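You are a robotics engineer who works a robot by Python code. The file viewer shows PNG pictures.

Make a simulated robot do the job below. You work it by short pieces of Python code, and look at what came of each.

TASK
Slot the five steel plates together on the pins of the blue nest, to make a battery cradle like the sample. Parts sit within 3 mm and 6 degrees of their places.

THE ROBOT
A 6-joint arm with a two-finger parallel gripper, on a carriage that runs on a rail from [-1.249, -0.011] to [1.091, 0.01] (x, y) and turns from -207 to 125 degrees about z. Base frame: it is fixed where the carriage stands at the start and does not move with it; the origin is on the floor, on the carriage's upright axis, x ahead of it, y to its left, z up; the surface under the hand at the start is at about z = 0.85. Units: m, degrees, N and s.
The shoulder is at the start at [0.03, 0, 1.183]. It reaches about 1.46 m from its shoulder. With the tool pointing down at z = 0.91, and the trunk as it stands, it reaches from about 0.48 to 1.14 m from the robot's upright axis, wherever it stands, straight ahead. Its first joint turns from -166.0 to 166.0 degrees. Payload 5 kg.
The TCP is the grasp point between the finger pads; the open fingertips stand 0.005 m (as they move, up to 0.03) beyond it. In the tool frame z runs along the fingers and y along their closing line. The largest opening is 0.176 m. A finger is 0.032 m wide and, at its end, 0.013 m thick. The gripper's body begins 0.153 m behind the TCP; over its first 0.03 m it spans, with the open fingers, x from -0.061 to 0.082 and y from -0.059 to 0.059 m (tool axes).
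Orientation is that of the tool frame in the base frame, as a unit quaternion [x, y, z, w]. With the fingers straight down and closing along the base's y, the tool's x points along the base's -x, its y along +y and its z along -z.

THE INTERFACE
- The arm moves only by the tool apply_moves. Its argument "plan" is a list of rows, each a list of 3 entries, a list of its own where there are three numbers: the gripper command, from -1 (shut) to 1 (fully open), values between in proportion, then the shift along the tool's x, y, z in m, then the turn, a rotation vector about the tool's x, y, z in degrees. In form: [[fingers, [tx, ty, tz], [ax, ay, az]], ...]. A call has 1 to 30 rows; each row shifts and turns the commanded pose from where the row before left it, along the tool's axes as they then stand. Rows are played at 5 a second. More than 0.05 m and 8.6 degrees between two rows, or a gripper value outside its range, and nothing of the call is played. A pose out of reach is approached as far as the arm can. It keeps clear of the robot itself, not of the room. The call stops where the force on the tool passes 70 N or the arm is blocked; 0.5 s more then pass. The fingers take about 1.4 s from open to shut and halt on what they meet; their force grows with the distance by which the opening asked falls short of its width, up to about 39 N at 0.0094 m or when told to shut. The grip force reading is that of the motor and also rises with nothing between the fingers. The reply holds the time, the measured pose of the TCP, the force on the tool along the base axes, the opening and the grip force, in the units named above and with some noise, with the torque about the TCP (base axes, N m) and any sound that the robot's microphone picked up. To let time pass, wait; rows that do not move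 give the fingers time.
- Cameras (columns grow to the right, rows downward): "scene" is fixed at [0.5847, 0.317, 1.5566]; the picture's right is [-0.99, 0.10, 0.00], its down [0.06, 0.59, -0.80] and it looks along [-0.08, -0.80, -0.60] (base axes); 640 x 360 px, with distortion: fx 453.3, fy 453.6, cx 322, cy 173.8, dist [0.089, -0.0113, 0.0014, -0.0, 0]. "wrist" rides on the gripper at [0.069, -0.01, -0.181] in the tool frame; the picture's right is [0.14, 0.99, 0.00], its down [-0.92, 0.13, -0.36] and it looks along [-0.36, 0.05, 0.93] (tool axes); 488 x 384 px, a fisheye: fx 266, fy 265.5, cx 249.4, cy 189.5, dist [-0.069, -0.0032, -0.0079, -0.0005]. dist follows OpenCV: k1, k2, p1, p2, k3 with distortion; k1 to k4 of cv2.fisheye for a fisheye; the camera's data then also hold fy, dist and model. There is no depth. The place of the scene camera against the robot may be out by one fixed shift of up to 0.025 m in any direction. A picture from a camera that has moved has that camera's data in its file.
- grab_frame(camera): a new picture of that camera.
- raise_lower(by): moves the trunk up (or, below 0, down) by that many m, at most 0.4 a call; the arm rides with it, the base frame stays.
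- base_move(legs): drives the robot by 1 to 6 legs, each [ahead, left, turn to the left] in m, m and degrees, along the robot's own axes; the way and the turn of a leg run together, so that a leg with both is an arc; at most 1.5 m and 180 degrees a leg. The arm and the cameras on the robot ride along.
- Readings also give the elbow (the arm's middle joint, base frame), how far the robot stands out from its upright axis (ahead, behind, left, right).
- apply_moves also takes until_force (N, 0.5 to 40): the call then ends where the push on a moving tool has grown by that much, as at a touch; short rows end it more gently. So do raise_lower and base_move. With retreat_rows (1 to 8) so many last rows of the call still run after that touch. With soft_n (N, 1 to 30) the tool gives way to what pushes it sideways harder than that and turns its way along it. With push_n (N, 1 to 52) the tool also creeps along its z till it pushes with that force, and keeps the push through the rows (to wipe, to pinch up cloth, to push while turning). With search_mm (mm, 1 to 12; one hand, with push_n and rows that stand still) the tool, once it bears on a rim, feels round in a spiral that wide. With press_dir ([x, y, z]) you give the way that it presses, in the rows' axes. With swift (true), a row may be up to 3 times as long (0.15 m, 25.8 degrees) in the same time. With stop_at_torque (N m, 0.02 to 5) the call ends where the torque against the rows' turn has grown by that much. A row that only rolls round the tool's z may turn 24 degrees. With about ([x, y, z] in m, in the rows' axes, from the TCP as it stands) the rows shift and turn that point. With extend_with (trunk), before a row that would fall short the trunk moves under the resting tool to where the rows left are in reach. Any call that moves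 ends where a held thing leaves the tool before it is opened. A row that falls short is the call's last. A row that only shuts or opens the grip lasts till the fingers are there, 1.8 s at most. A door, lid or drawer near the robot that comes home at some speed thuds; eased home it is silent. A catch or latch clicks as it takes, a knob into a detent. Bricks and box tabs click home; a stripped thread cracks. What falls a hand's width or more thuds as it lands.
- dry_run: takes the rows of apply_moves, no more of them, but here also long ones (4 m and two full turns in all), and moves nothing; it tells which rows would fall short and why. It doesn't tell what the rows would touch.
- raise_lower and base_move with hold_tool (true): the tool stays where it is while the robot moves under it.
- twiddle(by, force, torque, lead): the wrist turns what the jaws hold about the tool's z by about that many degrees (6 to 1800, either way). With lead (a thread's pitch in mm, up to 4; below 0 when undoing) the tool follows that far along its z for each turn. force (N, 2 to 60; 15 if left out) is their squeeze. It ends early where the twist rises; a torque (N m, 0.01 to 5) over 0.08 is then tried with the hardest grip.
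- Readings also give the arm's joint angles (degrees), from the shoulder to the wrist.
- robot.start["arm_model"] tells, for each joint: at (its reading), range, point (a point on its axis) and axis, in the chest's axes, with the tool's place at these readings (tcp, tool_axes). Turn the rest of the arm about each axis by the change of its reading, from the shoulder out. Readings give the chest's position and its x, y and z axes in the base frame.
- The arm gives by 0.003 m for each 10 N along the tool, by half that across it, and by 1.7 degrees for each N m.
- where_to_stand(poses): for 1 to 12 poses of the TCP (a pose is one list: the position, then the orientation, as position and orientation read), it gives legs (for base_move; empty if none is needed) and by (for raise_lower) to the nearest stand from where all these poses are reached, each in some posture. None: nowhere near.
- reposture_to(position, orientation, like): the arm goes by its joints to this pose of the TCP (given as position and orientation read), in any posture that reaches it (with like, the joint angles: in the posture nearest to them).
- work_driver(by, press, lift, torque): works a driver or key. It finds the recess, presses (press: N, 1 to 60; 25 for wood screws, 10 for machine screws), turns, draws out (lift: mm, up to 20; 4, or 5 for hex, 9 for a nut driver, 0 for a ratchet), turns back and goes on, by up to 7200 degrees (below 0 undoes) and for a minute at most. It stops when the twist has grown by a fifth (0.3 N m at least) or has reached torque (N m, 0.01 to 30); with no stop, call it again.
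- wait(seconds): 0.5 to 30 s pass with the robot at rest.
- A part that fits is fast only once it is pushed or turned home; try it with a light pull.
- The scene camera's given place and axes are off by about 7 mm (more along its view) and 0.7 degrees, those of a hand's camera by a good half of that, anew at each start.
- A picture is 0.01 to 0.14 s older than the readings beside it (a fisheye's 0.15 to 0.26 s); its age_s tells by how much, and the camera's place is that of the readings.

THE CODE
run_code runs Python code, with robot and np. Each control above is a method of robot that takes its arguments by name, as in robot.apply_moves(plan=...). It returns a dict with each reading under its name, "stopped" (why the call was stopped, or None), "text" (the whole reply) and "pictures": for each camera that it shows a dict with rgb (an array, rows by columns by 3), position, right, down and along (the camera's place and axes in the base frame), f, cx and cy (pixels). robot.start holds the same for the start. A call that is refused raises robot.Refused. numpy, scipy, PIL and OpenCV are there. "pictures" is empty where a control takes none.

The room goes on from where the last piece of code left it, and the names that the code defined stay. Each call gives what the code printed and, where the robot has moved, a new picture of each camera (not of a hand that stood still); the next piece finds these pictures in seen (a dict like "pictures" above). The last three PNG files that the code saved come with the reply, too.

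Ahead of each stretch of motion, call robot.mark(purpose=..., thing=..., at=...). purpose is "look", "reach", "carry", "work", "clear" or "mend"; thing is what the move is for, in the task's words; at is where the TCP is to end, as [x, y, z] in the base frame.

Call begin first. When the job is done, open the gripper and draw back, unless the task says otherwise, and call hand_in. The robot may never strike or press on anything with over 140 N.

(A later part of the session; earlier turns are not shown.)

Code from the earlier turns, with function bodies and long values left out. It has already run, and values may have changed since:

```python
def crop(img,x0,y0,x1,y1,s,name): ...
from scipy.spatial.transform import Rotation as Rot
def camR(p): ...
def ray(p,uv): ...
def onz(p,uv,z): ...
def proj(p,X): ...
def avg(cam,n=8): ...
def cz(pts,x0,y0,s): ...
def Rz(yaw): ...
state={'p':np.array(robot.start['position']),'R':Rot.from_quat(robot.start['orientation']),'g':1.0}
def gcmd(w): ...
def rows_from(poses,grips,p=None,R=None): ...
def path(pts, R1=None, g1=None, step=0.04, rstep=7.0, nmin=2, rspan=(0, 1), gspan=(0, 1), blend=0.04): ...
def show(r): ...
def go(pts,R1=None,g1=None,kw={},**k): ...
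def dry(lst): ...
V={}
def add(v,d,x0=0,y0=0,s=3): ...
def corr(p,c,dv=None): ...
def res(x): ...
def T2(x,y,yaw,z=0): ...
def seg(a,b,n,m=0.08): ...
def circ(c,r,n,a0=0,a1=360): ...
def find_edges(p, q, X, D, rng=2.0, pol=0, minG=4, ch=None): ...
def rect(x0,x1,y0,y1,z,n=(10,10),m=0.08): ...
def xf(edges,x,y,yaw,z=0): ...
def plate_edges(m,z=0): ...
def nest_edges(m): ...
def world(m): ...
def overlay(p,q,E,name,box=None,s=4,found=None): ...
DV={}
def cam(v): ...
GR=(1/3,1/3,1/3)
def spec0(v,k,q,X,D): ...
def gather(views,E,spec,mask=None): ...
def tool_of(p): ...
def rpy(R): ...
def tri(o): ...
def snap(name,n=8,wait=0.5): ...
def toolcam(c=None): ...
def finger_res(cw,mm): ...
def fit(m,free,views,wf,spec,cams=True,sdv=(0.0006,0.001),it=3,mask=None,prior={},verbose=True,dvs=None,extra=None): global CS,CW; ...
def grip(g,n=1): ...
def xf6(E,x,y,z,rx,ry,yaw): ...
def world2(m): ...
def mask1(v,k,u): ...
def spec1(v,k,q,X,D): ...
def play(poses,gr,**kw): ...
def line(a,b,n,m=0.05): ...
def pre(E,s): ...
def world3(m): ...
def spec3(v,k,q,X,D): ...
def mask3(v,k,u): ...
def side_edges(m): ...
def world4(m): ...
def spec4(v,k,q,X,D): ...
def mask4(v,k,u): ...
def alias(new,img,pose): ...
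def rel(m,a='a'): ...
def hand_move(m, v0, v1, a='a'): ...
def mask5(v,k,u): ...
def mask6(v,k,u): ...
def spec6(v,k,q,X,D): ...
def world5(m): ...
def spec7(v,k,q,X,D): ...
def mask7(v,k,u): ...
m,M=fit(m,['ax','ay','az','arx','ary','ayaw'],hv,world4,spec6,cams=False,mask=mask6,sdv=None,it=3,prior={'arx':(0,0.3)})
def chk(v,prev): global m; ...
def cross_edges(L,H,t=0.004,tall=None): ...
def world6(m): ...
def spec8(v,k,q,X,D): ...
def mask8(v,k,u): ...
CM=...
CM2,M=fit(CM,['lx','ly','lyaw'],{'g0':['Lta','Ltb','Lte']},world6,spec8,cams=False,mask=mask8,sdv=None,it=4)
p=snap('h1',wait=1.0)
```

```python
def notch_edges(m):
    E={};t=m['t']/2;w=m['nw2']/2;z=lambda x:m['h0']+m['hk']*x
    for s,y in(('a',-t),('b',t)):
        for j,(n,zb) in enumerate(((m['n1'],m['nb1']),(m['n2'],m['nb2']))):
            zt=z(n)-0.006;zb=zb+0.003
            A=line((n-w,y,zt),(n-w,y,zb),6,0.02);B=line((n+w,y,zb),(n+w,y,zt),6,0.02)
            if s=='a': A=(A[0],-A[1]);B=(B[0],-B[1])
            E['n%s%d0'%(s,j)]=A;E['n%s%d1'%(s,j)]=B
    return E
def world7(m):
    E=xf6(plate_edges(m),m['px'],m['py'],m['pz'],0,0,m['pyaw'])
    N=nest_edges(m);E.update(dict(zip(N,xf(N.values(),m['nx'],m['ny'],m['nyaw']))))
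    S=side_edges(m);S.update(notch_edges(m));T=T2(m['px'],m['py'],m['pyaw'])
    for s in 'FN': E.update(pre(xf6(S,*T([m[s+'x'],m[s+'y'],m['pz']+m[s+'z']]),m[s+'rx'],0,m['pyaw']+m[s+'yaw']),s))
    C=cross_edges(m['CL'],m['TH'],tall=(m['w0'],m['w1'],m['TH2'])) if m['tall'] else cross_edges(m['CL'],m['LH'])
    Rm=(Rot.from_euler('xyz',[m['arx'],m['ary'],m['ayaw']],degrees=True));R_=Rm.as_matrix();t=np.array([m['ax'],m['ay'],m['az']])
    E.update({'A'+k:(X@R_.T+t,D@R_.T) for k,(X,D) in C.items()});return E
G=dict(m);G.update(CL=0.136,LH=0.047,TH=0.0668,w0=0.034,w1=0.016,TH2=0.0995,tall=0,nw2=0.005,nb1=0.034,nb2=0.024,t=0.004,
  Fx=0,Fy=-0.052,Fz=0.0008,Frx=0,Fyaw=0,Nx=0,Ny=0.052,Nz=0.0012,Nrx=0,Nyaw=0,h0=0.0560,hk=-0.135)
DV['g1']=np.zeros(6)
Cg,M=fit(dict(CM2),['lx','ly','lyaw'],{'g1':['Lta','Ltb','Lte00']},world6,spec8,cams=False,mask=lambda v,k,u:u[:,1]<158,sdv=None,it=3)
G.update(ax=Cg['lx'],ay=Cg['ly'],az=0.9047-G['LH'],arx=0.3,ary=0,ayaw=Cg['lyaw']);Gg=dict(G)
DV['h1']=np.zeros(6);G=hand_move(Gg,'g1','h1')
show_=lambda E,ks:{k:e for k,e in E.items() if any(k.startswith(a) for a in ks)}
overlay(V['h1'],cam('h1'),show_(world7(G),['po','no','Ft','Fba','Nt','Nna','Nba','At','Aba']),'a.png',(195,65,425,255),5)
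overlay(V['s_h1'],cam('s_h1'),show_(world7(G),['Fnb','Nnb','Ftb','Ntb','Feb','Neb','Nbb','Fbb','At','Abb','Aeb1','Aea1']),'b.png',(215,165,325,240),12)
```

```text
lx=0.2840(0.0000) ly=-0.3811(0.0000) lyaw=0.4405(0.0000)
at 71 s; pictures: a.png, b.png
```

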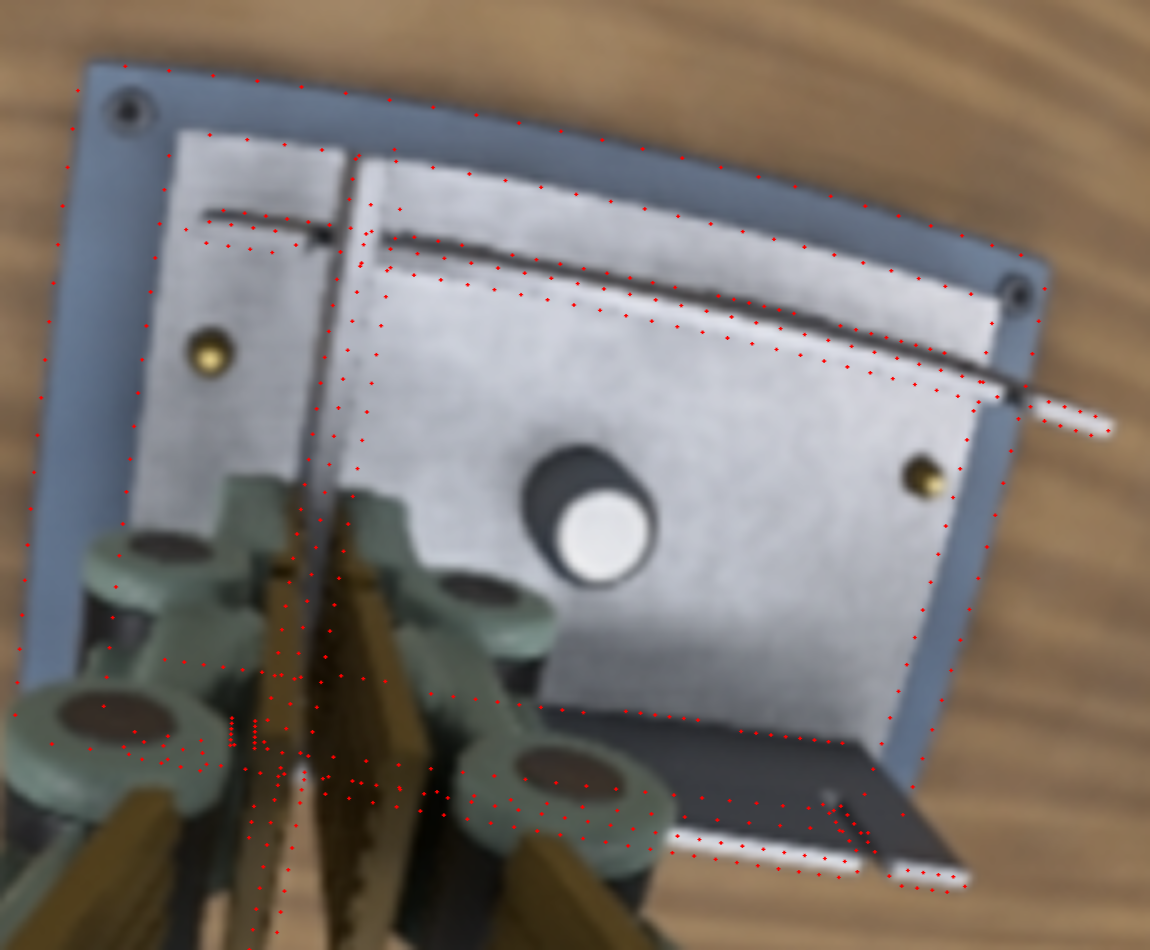

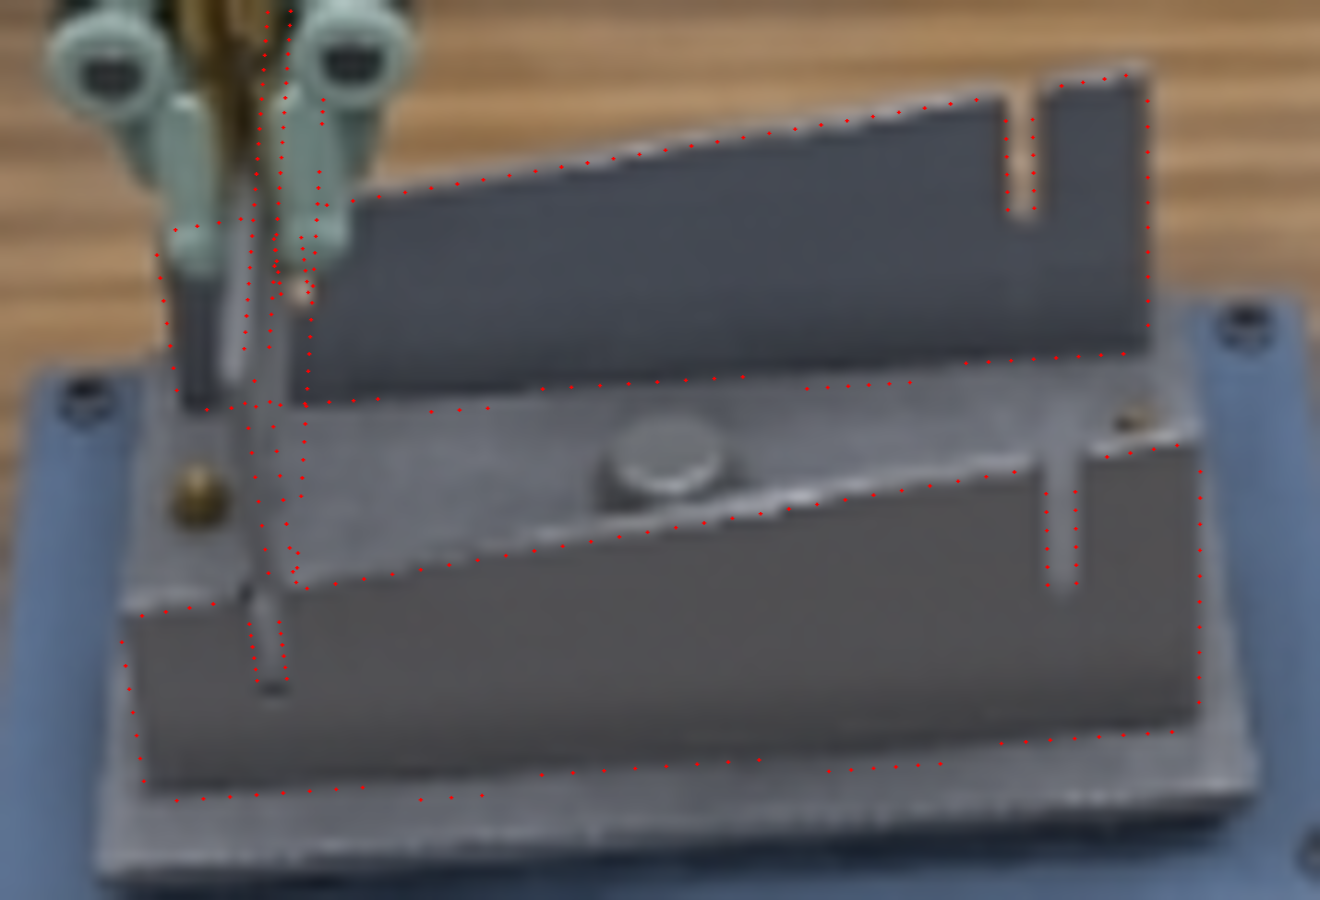

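```python
Cg,M=fit(dict(CM2,ly=-0.383,lx=0.285),['lx','ly','lyaw'],{'g1':['Lta','Ltb','Lte00']},world6,spec8,cams=False,mask=lambda v,k,u:u[:,1]<158,sdv=None,it=4)
G.update(ax=Cg['lx'],ay=Cg['ly'],az=0.9047-G['LH'],arx=0.3,ary=0,ayaw=Cg['lyaw']);Gg=dict(G)
def spec9(v,k,q,X,D):
    sc=v.startswith('s_')
    if k.startswith('po'): return dict(pol=-1,ch=(0.5,0.5,0),minG=5,rng=2)
    if k.startswith('no'): return dict(pol=-1,ch=(-0.7,0,0.7),minG=4,rng=2)
    s,k=k[0],k[1:]
    if k[0]=='t': return dict(pol=-1,ch=(0,0,1),minG=6,rng=1.5 if sc else 2)
    if k[0]=='n': return dict(pol=1,ch=(1,0,0) if s=='F' else GR,minG=5,rng=1.2)
    if k[0]=='e': return dict(pol=1,ch=(1,0,0) if s=='F' else (0,0,1),minG=5,rng=1.5)
    if k[0]=='b': return dict(pol=1,ch=GR,minG=4,rng=1.5)
def mask9(v,k,u):
    x,y=u.T
    if v=='s_h1': return x>247
    if v=='s_f0': return ~((x>296)&(x<319)&(y<200))
    if v.startswith('s_'): return y>0
    if k[0]=='A': return (y<157)&((y<108)|(y>121)|(v.endswith('x')))
    if v=='f0': return (y<157)
    if v.startswith('e'): return y>0
    if k[0]=='N': return x>335
    if k[0]=='F': return (x<252)|(x>275)
    if k=='po0': return (x<261)|(x>274)
    if k in('po1','no1'): return y<160
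    if k in('po3','no3'): return (y<206)&((y<133)|(y>152))
    return y>0
hv0={'h1':['po0','po1','po3','no0','no1','Fta','Nta','Ntb','Nba','Ftb0','Fte00','Nte00','Nte01','Nte10'],'e4':['Fbb0','Fbb2','Fbb4','Ftb1','Fta1','Fte00'],
     's_f0':['Fnb1','Nnb','Ftb1','Ntb1','Feb1','Neb','Nbb0','Nbb2','Nbb4','Fbb2','Fbb4'],'s_r4':['Fnb','Feb','Ftb1']}
G,M=fit(G,['Fx','Fy','Frx','Fyaw','Fz','Nx','Ny','Nrx','Nyaw','Nz','n1','n2','nw2','hk'],hv0,world7,spec9,cams=False,mask=mask9,sdv=(0.002,0.002),dvs=['h1'],it=4,
        prior={'Fy':(-0.052,0.0003),'Ny':(0.052,0.0003),'Frx':(0,0.5),'Nrx':(0,0.5),'Fyaw':(0,0.2),'Nyaw':(0,0.2)})
Gs=dict(G);Gg.update({k:v for k,v in G.items() if k[0]!='a'})
G=hand_move(Gg,'g1','h1');alias('h1x','g1','h1')
overlay(V['h1'],cam('h1'),show_(world7(G),['po','no','Ft','Fba','Nt','Nna','Nba','At','Aba']),'a.png',(195,65,425,255),5,found=np.concatenate([a[3] for a in M if a[0]=='h1']))
overlay(V['s_h1'],cam('s_h1'),show_(world7(G),['Fnb','Nnb','Ftb','Ntb','At','Abb','Aeb1','Aea1']),'b.png',(215,165,275,240),14)
crop(V['h1']['rgb'],232,85,292,135,18,'c.png')
print('notches in base frame',rel(G)([[-0.052,0,0],[0.052,0,0]])*1000,G['arx'],G['ary'],G['ayaw'])
```

```text
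lx=0.2859(0.0002) ly=-0.3837(0.0002) lyaw=0.4658(0.2378)
g1 n 19 rms px 0.16 [0. 0. 0. 0. 0. 0.] {}
Fx=-0.0006(0.0001) Fy=-0.0522(0.0001) Frx=-0.4106(0.0688) Fyaw=0.0359(0.0366) Fz=0.0001(0.0001) Nx=-0.0001(0.0001) Ny=0.0516(0.0001) Nrx=0.4737(0.1221) Nyaw=-0.1348(0.0950) Nz=0.0010(0.0001) n1=-0.0680(0.0001) n2=0.0677(0.0001) nw2=0.0047(0.0002) hk=-0.1277(0.0016)
h1 n 151 rms px 0.23 [ 0.0014  0.0001 -0.0006  0.0026  0.0012  0.0005] {'po0': 0.3, 'po1': 0.43, 'Nte10': 0.55}
e4 n 77 rms px 0.17 [-0.0012  0.0002  0.0003 -0.0001 -0.0005 -0.001 ] {'Fte00': 0.59}
s_f0 n 150 rms px 0.16 None {}
s_r4 n 67 rms px 0.13 None {}
notches in base frame [[ 66.3275 -53.223   57.7335]
 [ 66.5079  50.7768  57.5983]] 0.15915921385775308 0.07447273405490316 90.28998455306346
at 71 s; pictures: a.png, b.png, c.png
```

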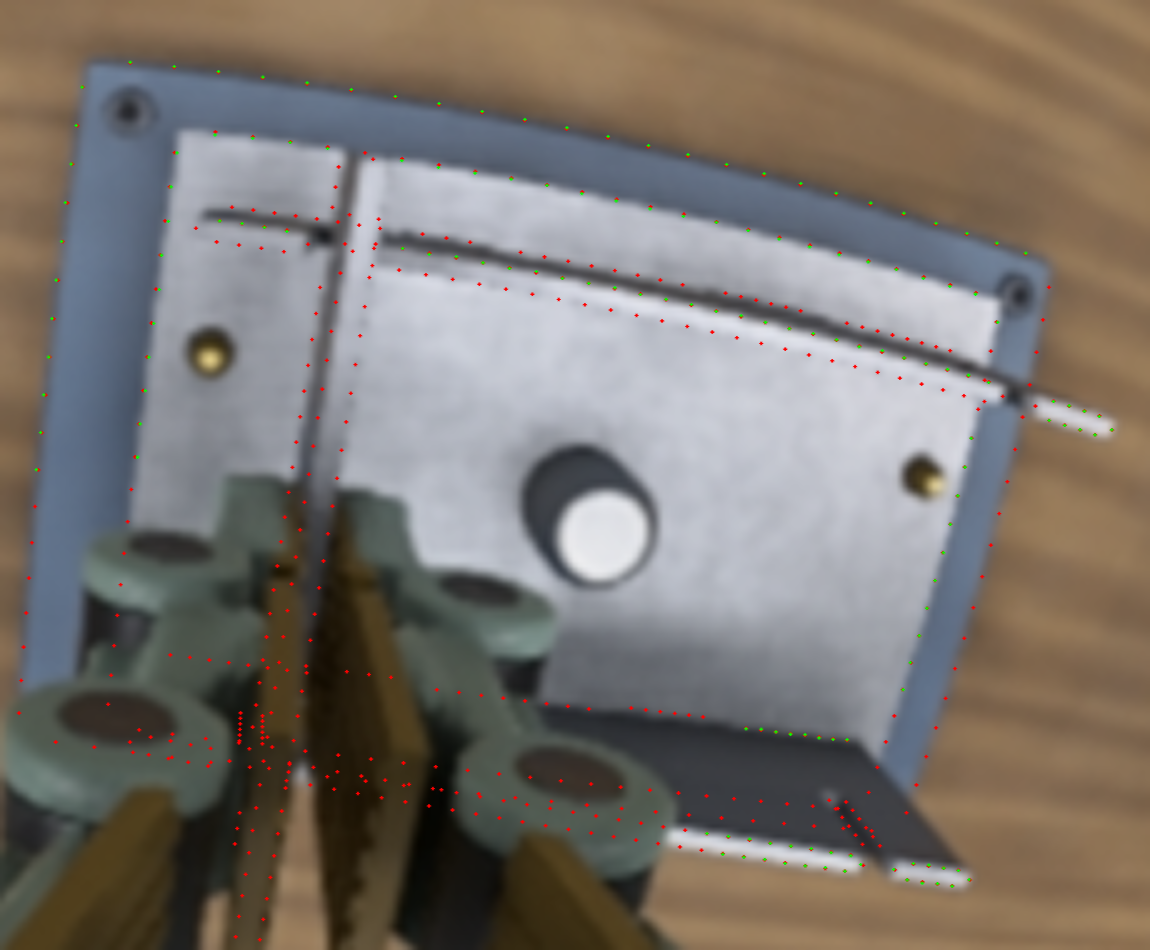

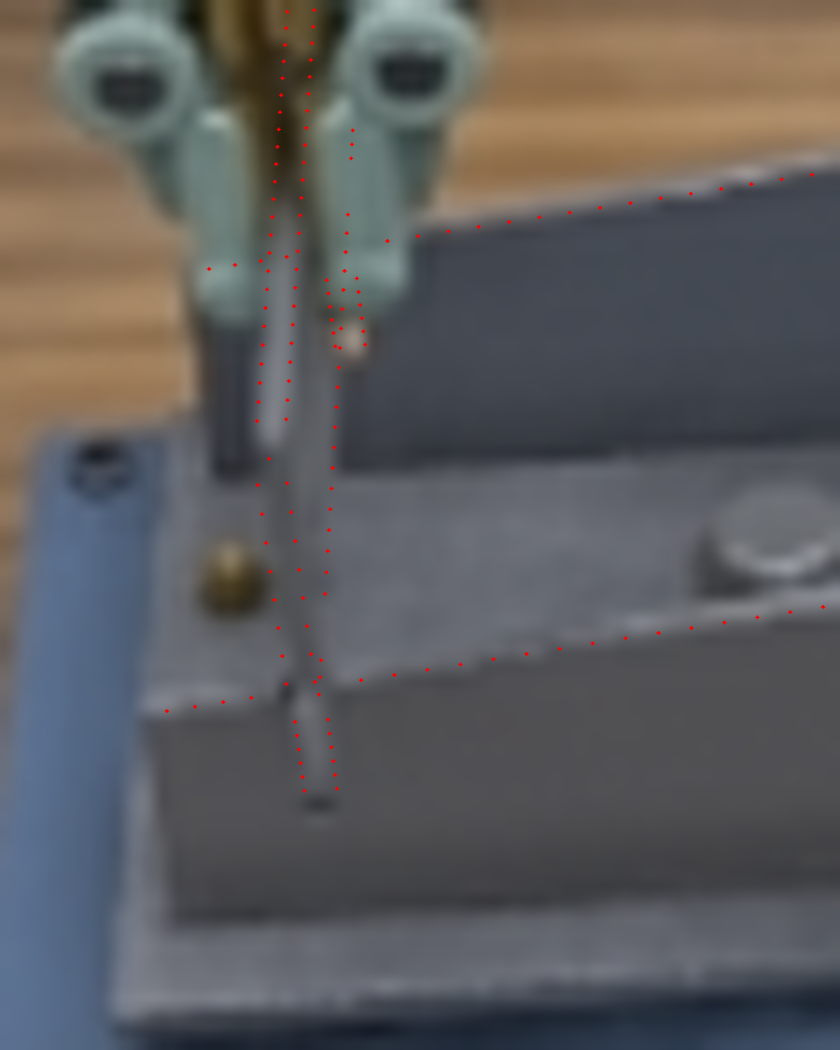

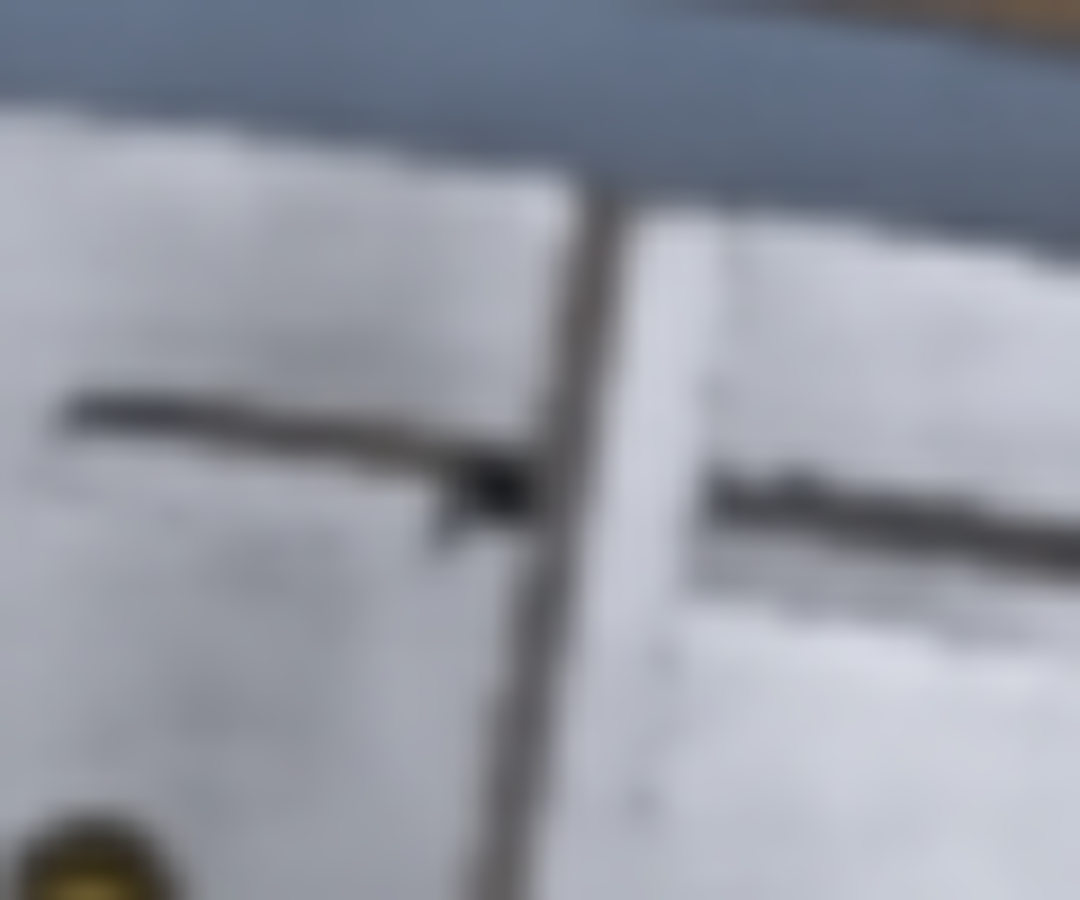

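```python
def spec10(v,k,q,X,D):
    if v.startswith('s_') and k[0]=='A':
        if k[1]=='t': return dict(pol=-1,ch=GR,minG=6,rng=1.2)
        if k[1]=='b': return dict(pol=-1,ch=GR,minG=4,rng=1.2)
    return spec9(v,k,q,X,D)
def mask10(v,k,u):
    if v.startswith('s_') and k[0]=='A': return (u[:,1]>(183 if k[1]=='t' else 191))&(u[:,1]<(195.5 if k[1]=='t' else 198))
    return mask9(v,k,u)
G,M=fit(G,['ax','ay','arx','ayaw'],{'h1':['Ata0','Aba0','Aba1'],'h1x':['Ate00'],'s_h1':['Ata0','Atb0','Abb1']},world7,spec10,cams=False,mask=mask10,sdv=None,it=4,prior={'arx':(0,0.4),'ayaw':(90.35,0.2)})
def tgt(G,j):
    out=[]
    for s in 'FN':
        n=G['n%d'%j];h=G['h0']+G['hk']*n
        out.append(Rot.from_euler('xyz',[G[s+'rx'],0,G[s+'yaw']],degrees=True).apply([n,0,h])+[G[s+'x'],G[s+'y'],G[s+'z']])
    return np.array(out)
print('held',rel(G)([[-0.052,0,0],[0.052,0,0]])*1000,'\ntarget',tgt(G,2)*1000)
t,R=tool_of(V['h1']);print('plate in tool',R.inv().apply(np.array([G['ax'],G['ay'],G['az']])-t-DV['h1'][:3]))
Gh1=dict(G)
overlay(V['h1'],cam('h1'),show_(world7(G),['Ft','Fba','At','Aba']),'a.png',(232,85,292,160),14,found=np.concatenate([a[3] for a in M if a[0]=='h1']))
overlay(V['s_h1'],cam('s_h1'),show_(world7(G),['Fnb','Nnb','At','Abb','Aeb1','Aea1']),'b.png',(215,165,275,240),14,found=np.concatenate([a[3] for a in M if a[0]=='s_h1']))
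```

```text
ax=0.6802(0.0001) ay=-0.4395(0.0002) arx=0.4602(0.1189) ayaw=90.1157(0.0798)
h1 n 17 rms px 0.20 [ 0.0014  0.0001 -0.0006  0.0026  0.0012  0.0005] {}
h1x n 1 rms px 0.00 [ 0.0014  0.0001 -0.0006  0.0026  0.0012  0.0005] {}
s_h1 n 23 rms px 0.14 None {}
held [[ 65.5571 -53.2804  57.7335]
 [ 66.0539  50.7184  57.5983]] 
target [[ 67.0449 -51.7924  47.453 ]
 [ 67.561   51.0387  48.3996]]
plate in tool [-0.0009  0.0001  0.0528]
at 71 s; pictures: a.png, b.png
```

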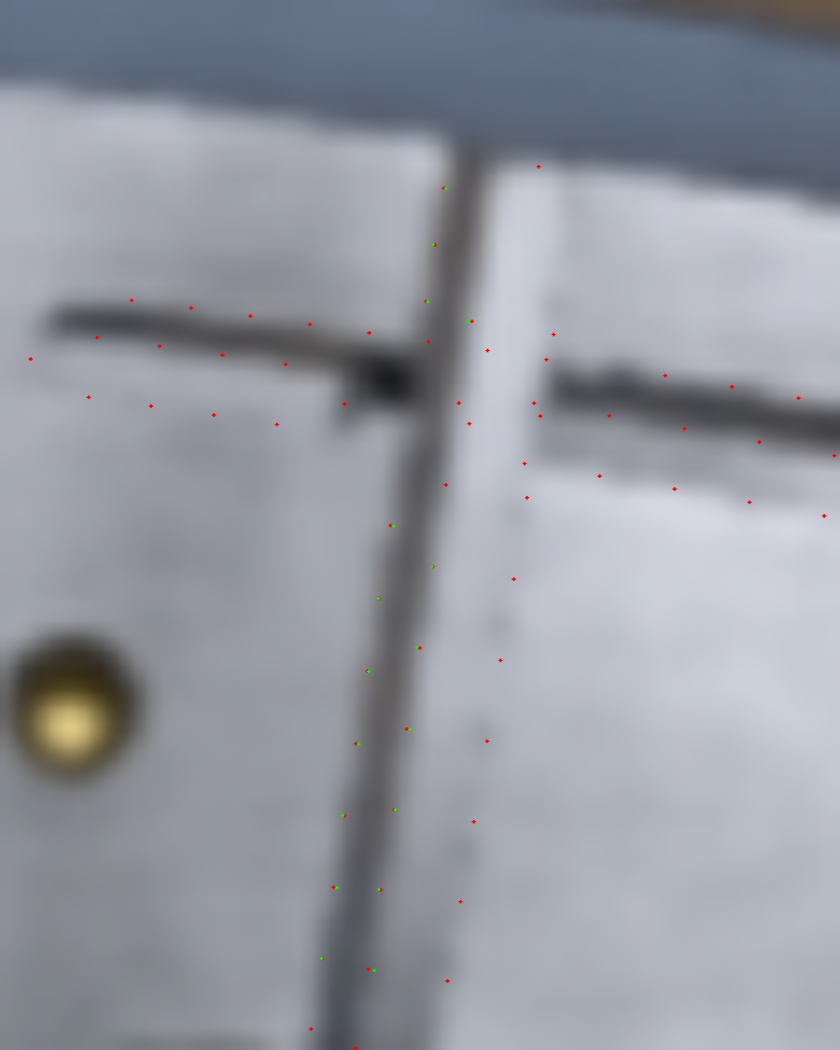

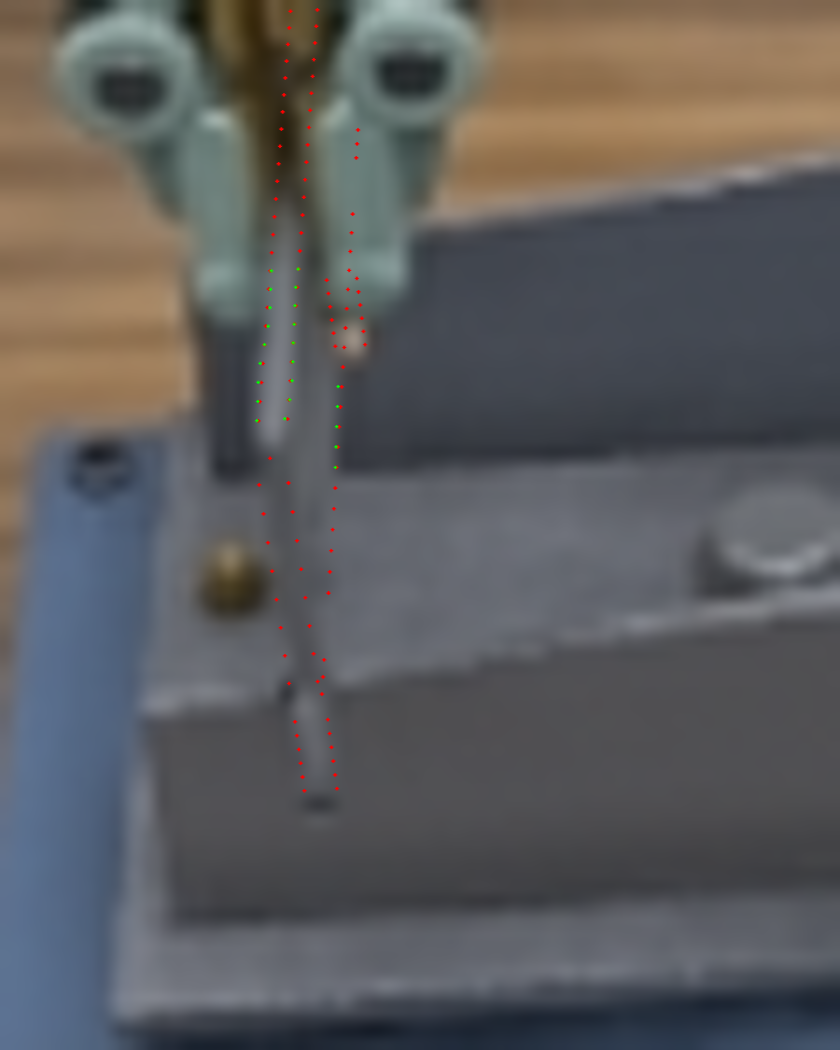

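```python
p0=state['p'].copy()
r=go([p0+[0.0013,0.0009,-0.007]],step=0.003)
def chk2(v,prev,G0,v0,j,box=(215,165,275,240),keys=None,mk=None):
    global G
    DV[v]=DV[prev].copy()
    fit(G0,[],{v:keys or hv0['h1']},world7,spec9,cams=False,mask=mk or mask9,sdv=(0.002,0.002),it=3)
    G=hand_move(G0,v0,v)
    print('held',rel(G)([[-0.052,0,0],[0.052,0,0]])*1000,'\ntarget',tgt(G,j)*1000,G['arx'],G['ary'],G['ayaw'])
    overlay(V[v],cam(v),show_(world7(G),['Ft','Fba','At','Aba']),'a.png',(232,80,292,160),12)
    overlay(V['s_'+v],cam('s_'+v),show_(world7(G),['Fnb','Nnb','At','Aeb1','Aea1']),'b.png',box,13)
p=snap('h2');chk2('h2','h1',Gh1,'h1',2)
```

```text
t 71.8 pos [0.6821, -0.4384, 0.9806] rpy [-0.08  0.08 90.4 ] F [0.3, -1.6, -1.2] T [0.01, -0.05, 0.02] open 0.004 gf 34.5 stop None
    ['joint angles: [33.8, 40.3, 0.0, 100.5, -0.2, 39.2, -124.0]', "joints allow a turn about the tool's z of: [290.0, -40.0]"]
h2 cmd [ 0.6841 -0.4361  0.981 ] read [0.6822, -0.4383, 0.9803] [-0.08  0.08 90.4 ] cam-tool [ 0.682  -0.4366  0.9795] [ 0.09  0.   90.45] F [0.4, 0.7, -2.2] T [0.02, -0.03, -0.01] open 0.004

h2 n 153 rms px 0.24 [ 0.0005 -0.0012 -0.0012  0.0016  0.0021 -0.0017] {'po1': 0.42, 'Nte00': 0.3, 'Nte01': -0.51, 'Nte10': 0.37, 'Nba1': 0.66}
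held [[ 67.5818 -50.9536  50.6856]
 [ 68.0552  53.0452  50.5119]] 
target [[ 67.0449 -51.7924  47.453 ]
 [ 67.561   51.0387  48.3996]] 0.5023764960177249 0.09569845944601472 90.12856454302764
at 72 s; pictures: scene, wrist, a.png, b.png
```

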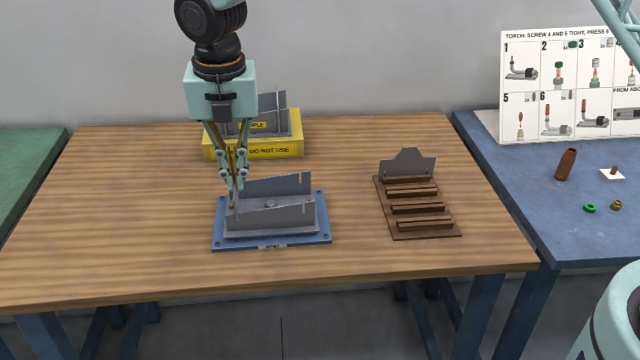

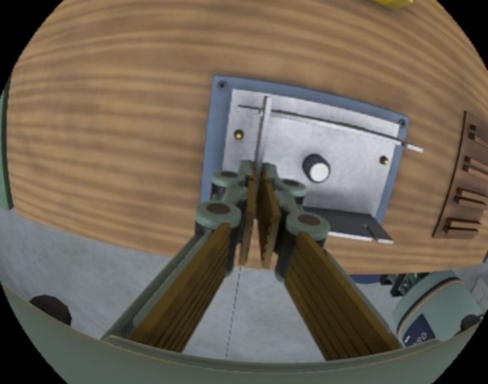

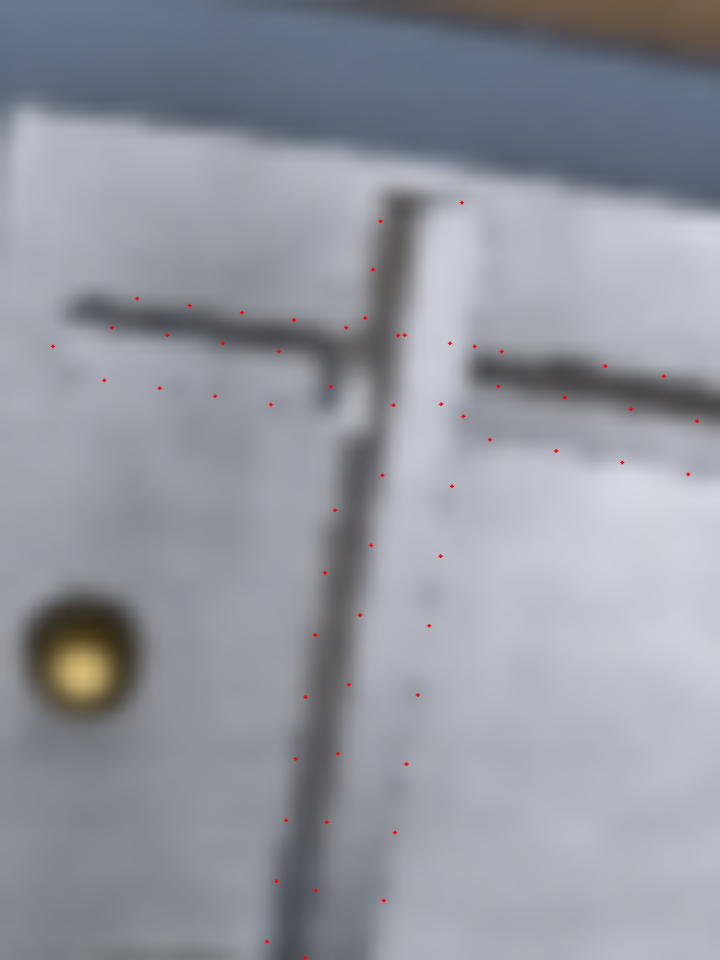

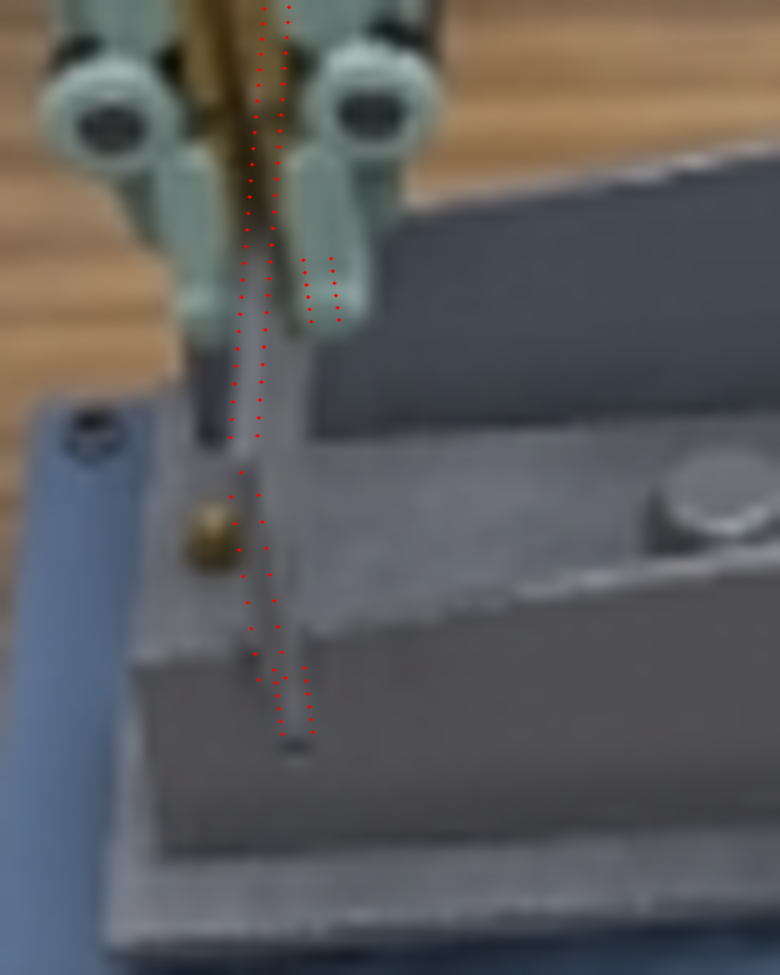

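```python
p0=state['p'].copy()
r=go([p0+[-0.0004,-0.0011,-0.002],p0+[-0.0004,-0.0011,-0.019]],step=0.004,blend=0.0005,kw=dict(until_force=5))
p=snap('h3');chk2('h3','h2',Gh1,'h1',2)
```

```text
t 74.0 pos [0.6832, -0.4408, 0.9593] rpy [-0.08  0.08 90.4 ] F [-1.0, -0.2, -1.9] T [0.07, 0.0, 0.01] open 0.004 gf 35.2 stop None
    ['joint angles: [33.9, 41.7, 0.0, 100.8, -0.2, 37.6, -124.1]', "joints allow a turn about the tool's z of: [290.0, -40.0]"]
h3 cmd [ 0.6837 -0.4372  0.962 ] read [0.6831, -0.4406, 0.9596] [-0.08  0.08 90.4 ] cam-tool [ 0.6826 -0.4397  0.9591] [ 0.02  0.15 90.34] F [0.4, 0.2, -2.7] T [0.01, -0.03, 0.02] open 0.004

h3 n 155 rms px 0.31 [-0.0002  0.0021 -0.0007 -0.0018  0.0016  0.0005] {'po0': 0.48, 'po1': 0.57, 'Nte00': 0.41, 'Nte01': -0.43, 'Nte10': 0.73, 'Nba1': 0.82}
held [[ 67.651  -51.7702  30.9126]
 [ 68.1023  52.2258  30.12  ]] 
target [[ 67.0449 -51.7924  47.453 ]
 [ 67.561   51.0387  48.3996]] 0.39815515223890535 0.4366749387900147 90.14073262006326
at 74 s; pictures: scene, wrist, a.png, b.png
```

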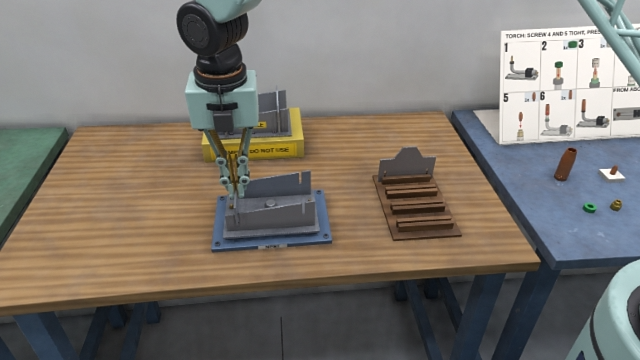

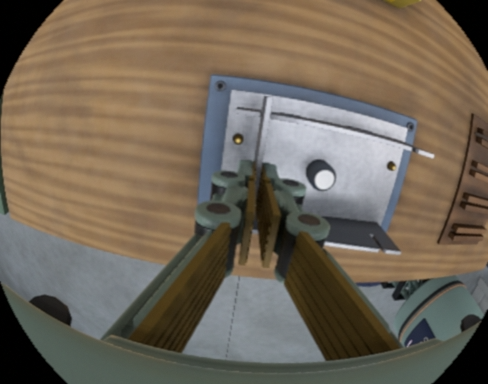

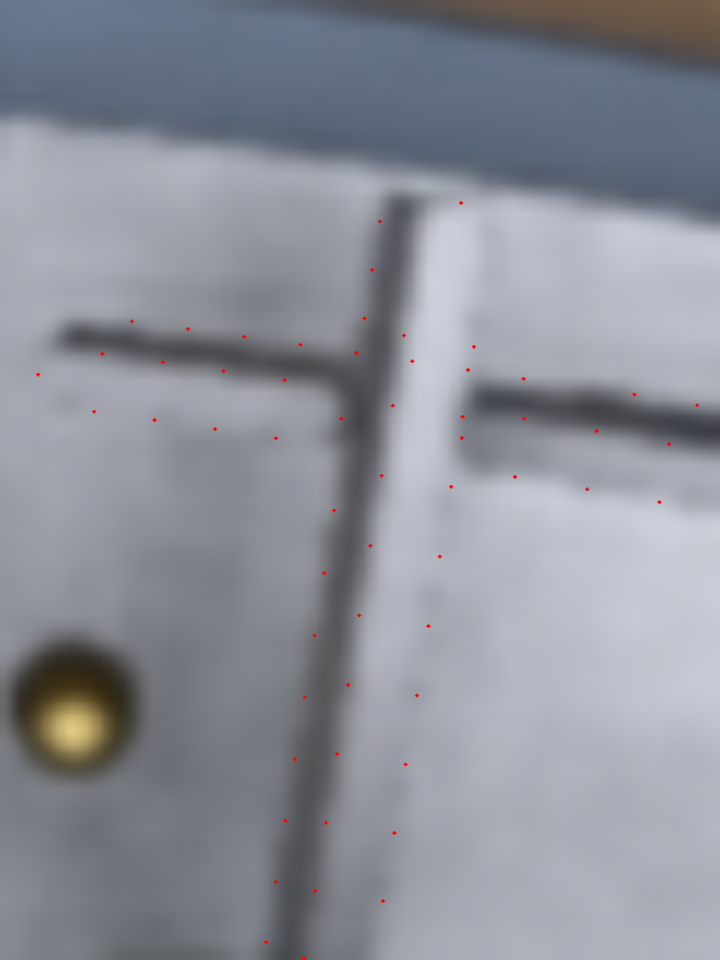

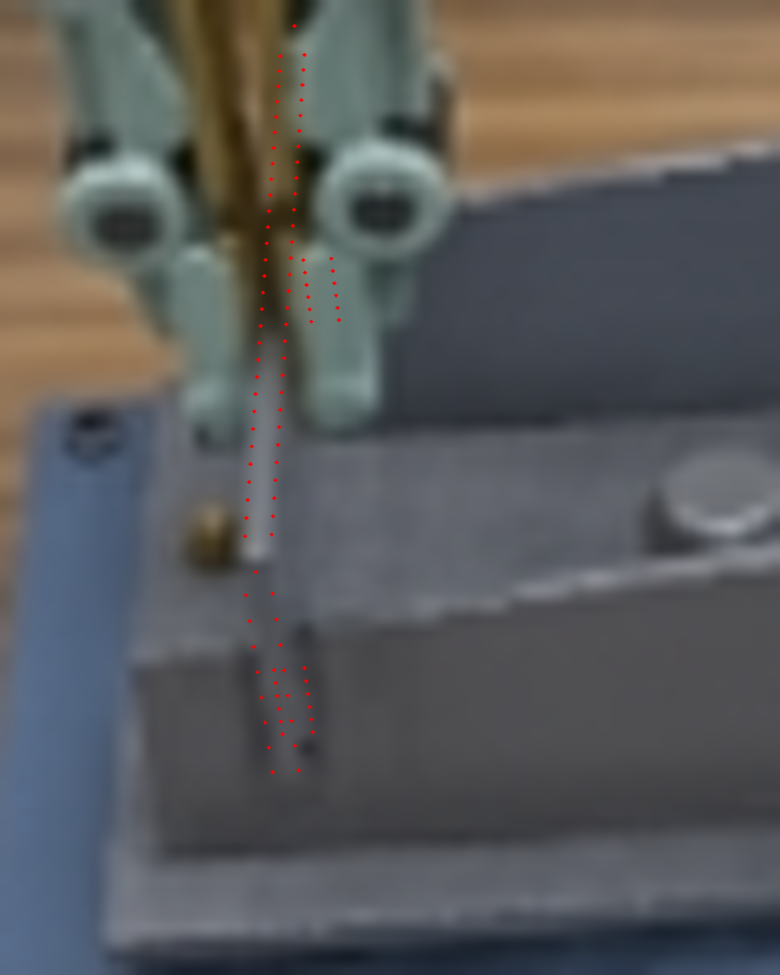

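```python
p0=state['p'].copy()
r=go([p0+[-0.0003,-0.0003,-0.002],p0+[-0.0003,-0.0003,-0.036]],step=0.004,blend=0.0005,kw=dict(until_force=8))
p=snap('h4');chk2('h4','h3',Gh1,'h1',2)
```

```text
t 77.2 pos [0.6821, -0.4401, 0.9307] rpy [-0.08  0.08 90.4 ] F [0.4, -0.3, -2.7] T [0.02, -0.03, 0.03] open 0.004 gf 34.5 stop stopped in row 11: the force on the tool changed by as much as was asked; the commanded pose now lies on the row's line, as far along as the tool got
    ['joint angles: [33.9, 43.5, 0.0, 101.5, -0.3, 35.0, -124.0]', "joints allow a turn about the tool's z of: [290.0, -40.0]", "stopped in row 11: the force on the tool changed by as much as was asked; the commanded pose now lies on the row's line, as far along as the tool got"]
h4 cmd [ 0.6834 -0.4375  0.9307] read [0.6821, -0.4402, 0.9307] [-0.08  0.08 90.4 ] cam-tool [ 0.6812 -0.4389  0.9304] [ 0.06  0.2  90.31] F [0.7, 0.3, -2.4] T [0.0, 0.05, -0.02] open 0.004

h4 n 156 rms px 0.34 [ 0.001   0.0001 -0.0014  0.0029  0.0026  0.0027] {'po0': 0.44, 'po1': 0.35, 'no1': -0.47, 'Fta2': -0.31, 'Nba1': 0.98}
held [[ 67.11   -51.8704   1.5573]
 [ 67.3803  52.1285   1.1715]] 
target [[ 67.0449 -51.7924  47.453 ]
 [ 67.561   51.0387  48.3996]] 0.4929411243364147 0.2125158809933882 90.24044853731607
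at 78 s; pictures: scene, wrist, a.png, b.png
```

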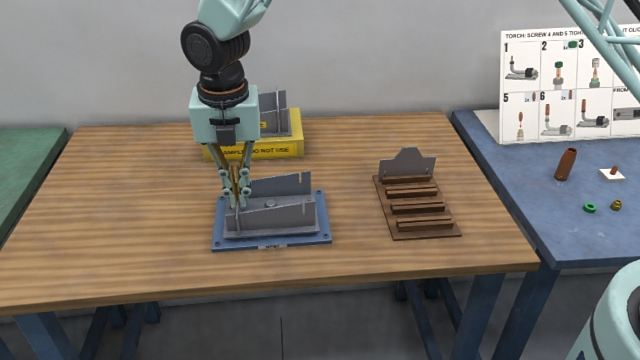

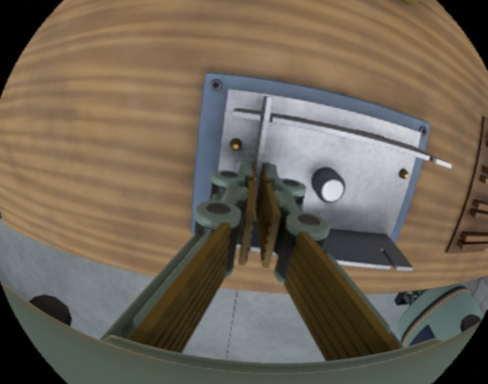

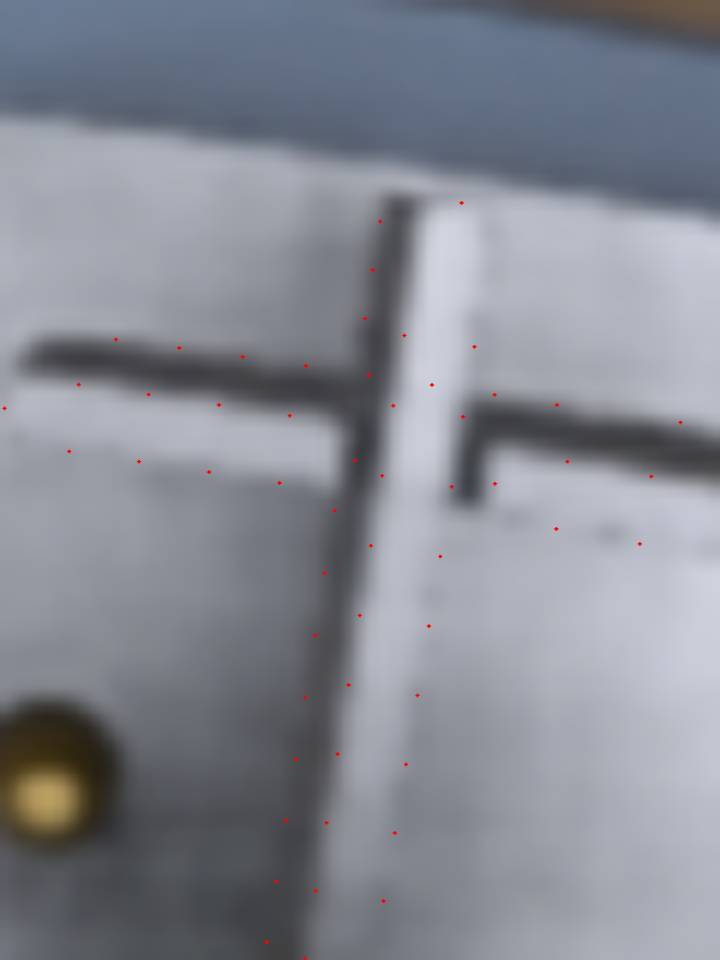

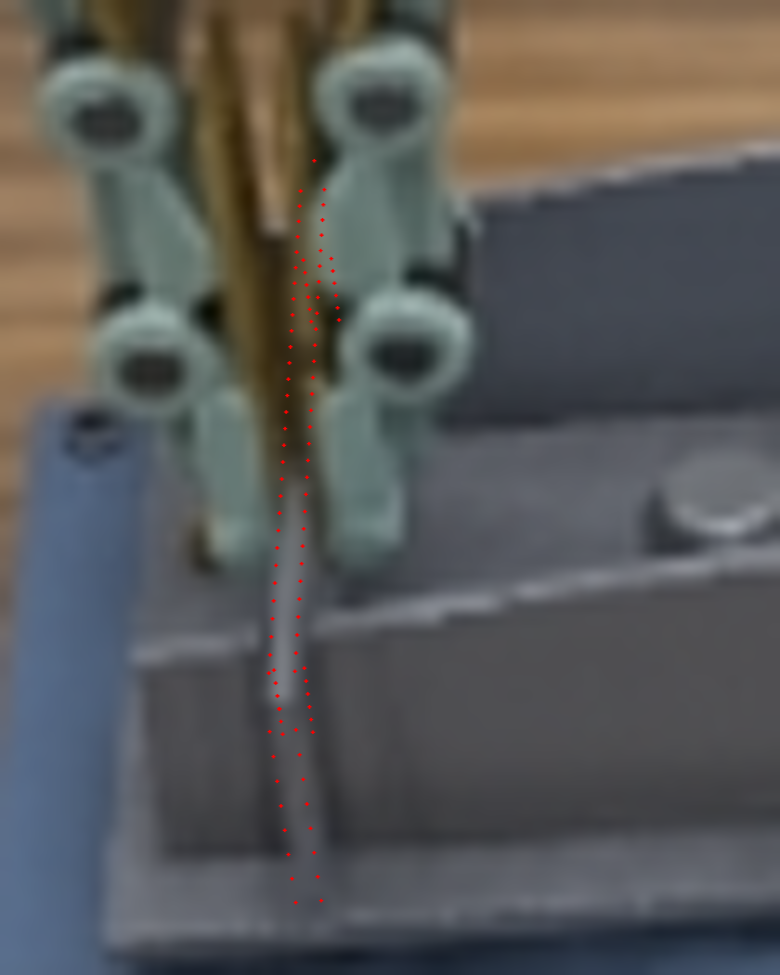

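```python
robot.mark(purpose='work',thing='low steel cross plate, pressed home',at=[0.6825,-0.438,0.93])
p0=state['p'].copy()
r=go([p0+[0,0,-0.0055]],step=0.002)
if abs(r['position'][2]-0.9307)<0.0015 and r['wrist_force'][2]>4:
    robot.mark(purpose='clear',thing='low steel cross plate',at=[0.6834,-0.4375,1.0])
    p0=state['p'].copy();Rr=state['R']
    r=play([(p0+[0,0,0.004],Rr),(p0+[0,0,0.004],Rr),(p0+[0,0,0.004],Rr)],[-1,gcmd(0.012),gcmd(0.022)])
    robot.mark(purpose='reach',thing='tall steel cross plate',at=[0.285,-0.5455,0.958])
    r=go([[0.6834,-0.4375,1.015],[0.34,-0.535,1.025],[0.2855,-0.5452,1.002]],R1=Rz(0.48),step=0.03,rspan=(0.15,0.9),blend=0.035)
    p=snap('i0',wait=1.0)
    CM3,M=fit(CM,['tx','ty','tyaw','trx'],{'i0':['Tta','Ttb','Tte00','Tte1','Tte21']},world6,spec8,cams=False,mask=mask8,sdv=None,it=4,prior={'trx':(-0.5,1)})
    overlay(V['i0'],cam('i0'),{k:e for k,e in world6(CM3).items() if k[:2]=='Tt'},'a.png',(170,55,350,275),5,found=np.concatenate([a[3] for a in M]))
    crop(V['s_i0']['rgb'],210,145,335,255,9,'b.png')
```

```text
t 78.7 pos [0.6822, -0.4404, 0.9302] rpy [-0.08 -0.08 90.4 ] F [-1.0, 2.2, 13.3] T [0.27, 0.08, 0.04] open 0.004 gf 34.8 stop None
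    ['joint angles: [33.9, 43.6, 0.0, 101.4, -0.1, 35.0, -124.3]', "joints allow a turn about the tool's z of: [290.0, -40.0]"]
t 79.8 pos [0.682, -0.4396, 0.9282] rpy [-0.08 -0.08 90.4 ] F [0.7, 0.5, -0.6] T [-0.02, -0.03, 0.0] open 0.0219 gf 0.0 stop None
    ['mean force: [0.18, 0.03, -0.26]', 'joint angles: [33.9, 43.7, 0.0, 101.4, -0.1, 34.9, -124.3]', "joints allow a turn about the tool's z of: [290.0, -40.0]"]
t 84.0 pos [0.2824, -0.5459, 1.0032] rpy [ 0.23 -0.34  0.57] F [-0.4, 0.0, 0.2] T [-0.02, -0.03, -0.05] open 0.0219 gf 0.1 stop None
    ['joint angles: [65.3, 28.4, 0.0, 124.4, 0.8, 27.3, -66.5]', "joints allow a turn about the tool's z of: [230.0, -100.0]"]
i0 cmd [ 0.2855 -0.5452  1.002 ] read [0.2825, -0.5461, 1.0031] [ 0.11 -0.    0.57] cam-tool [ 0.2843 -0.546   1.0017] [0.03 0.06 0.7 ] F [0.6, 0.3, -0.2] T [0.01, -0.02, -0.04] open 0.0219
tx=0.2859(0.0001) ty=-0.5471(0.0002) tyaw=0.6057(0.0551) trx=-0.0360(0.1404)
i0 n 52 rms px 0.19 None {}
at 85 s; pictures: scene, wrist, a.png, b.png
```

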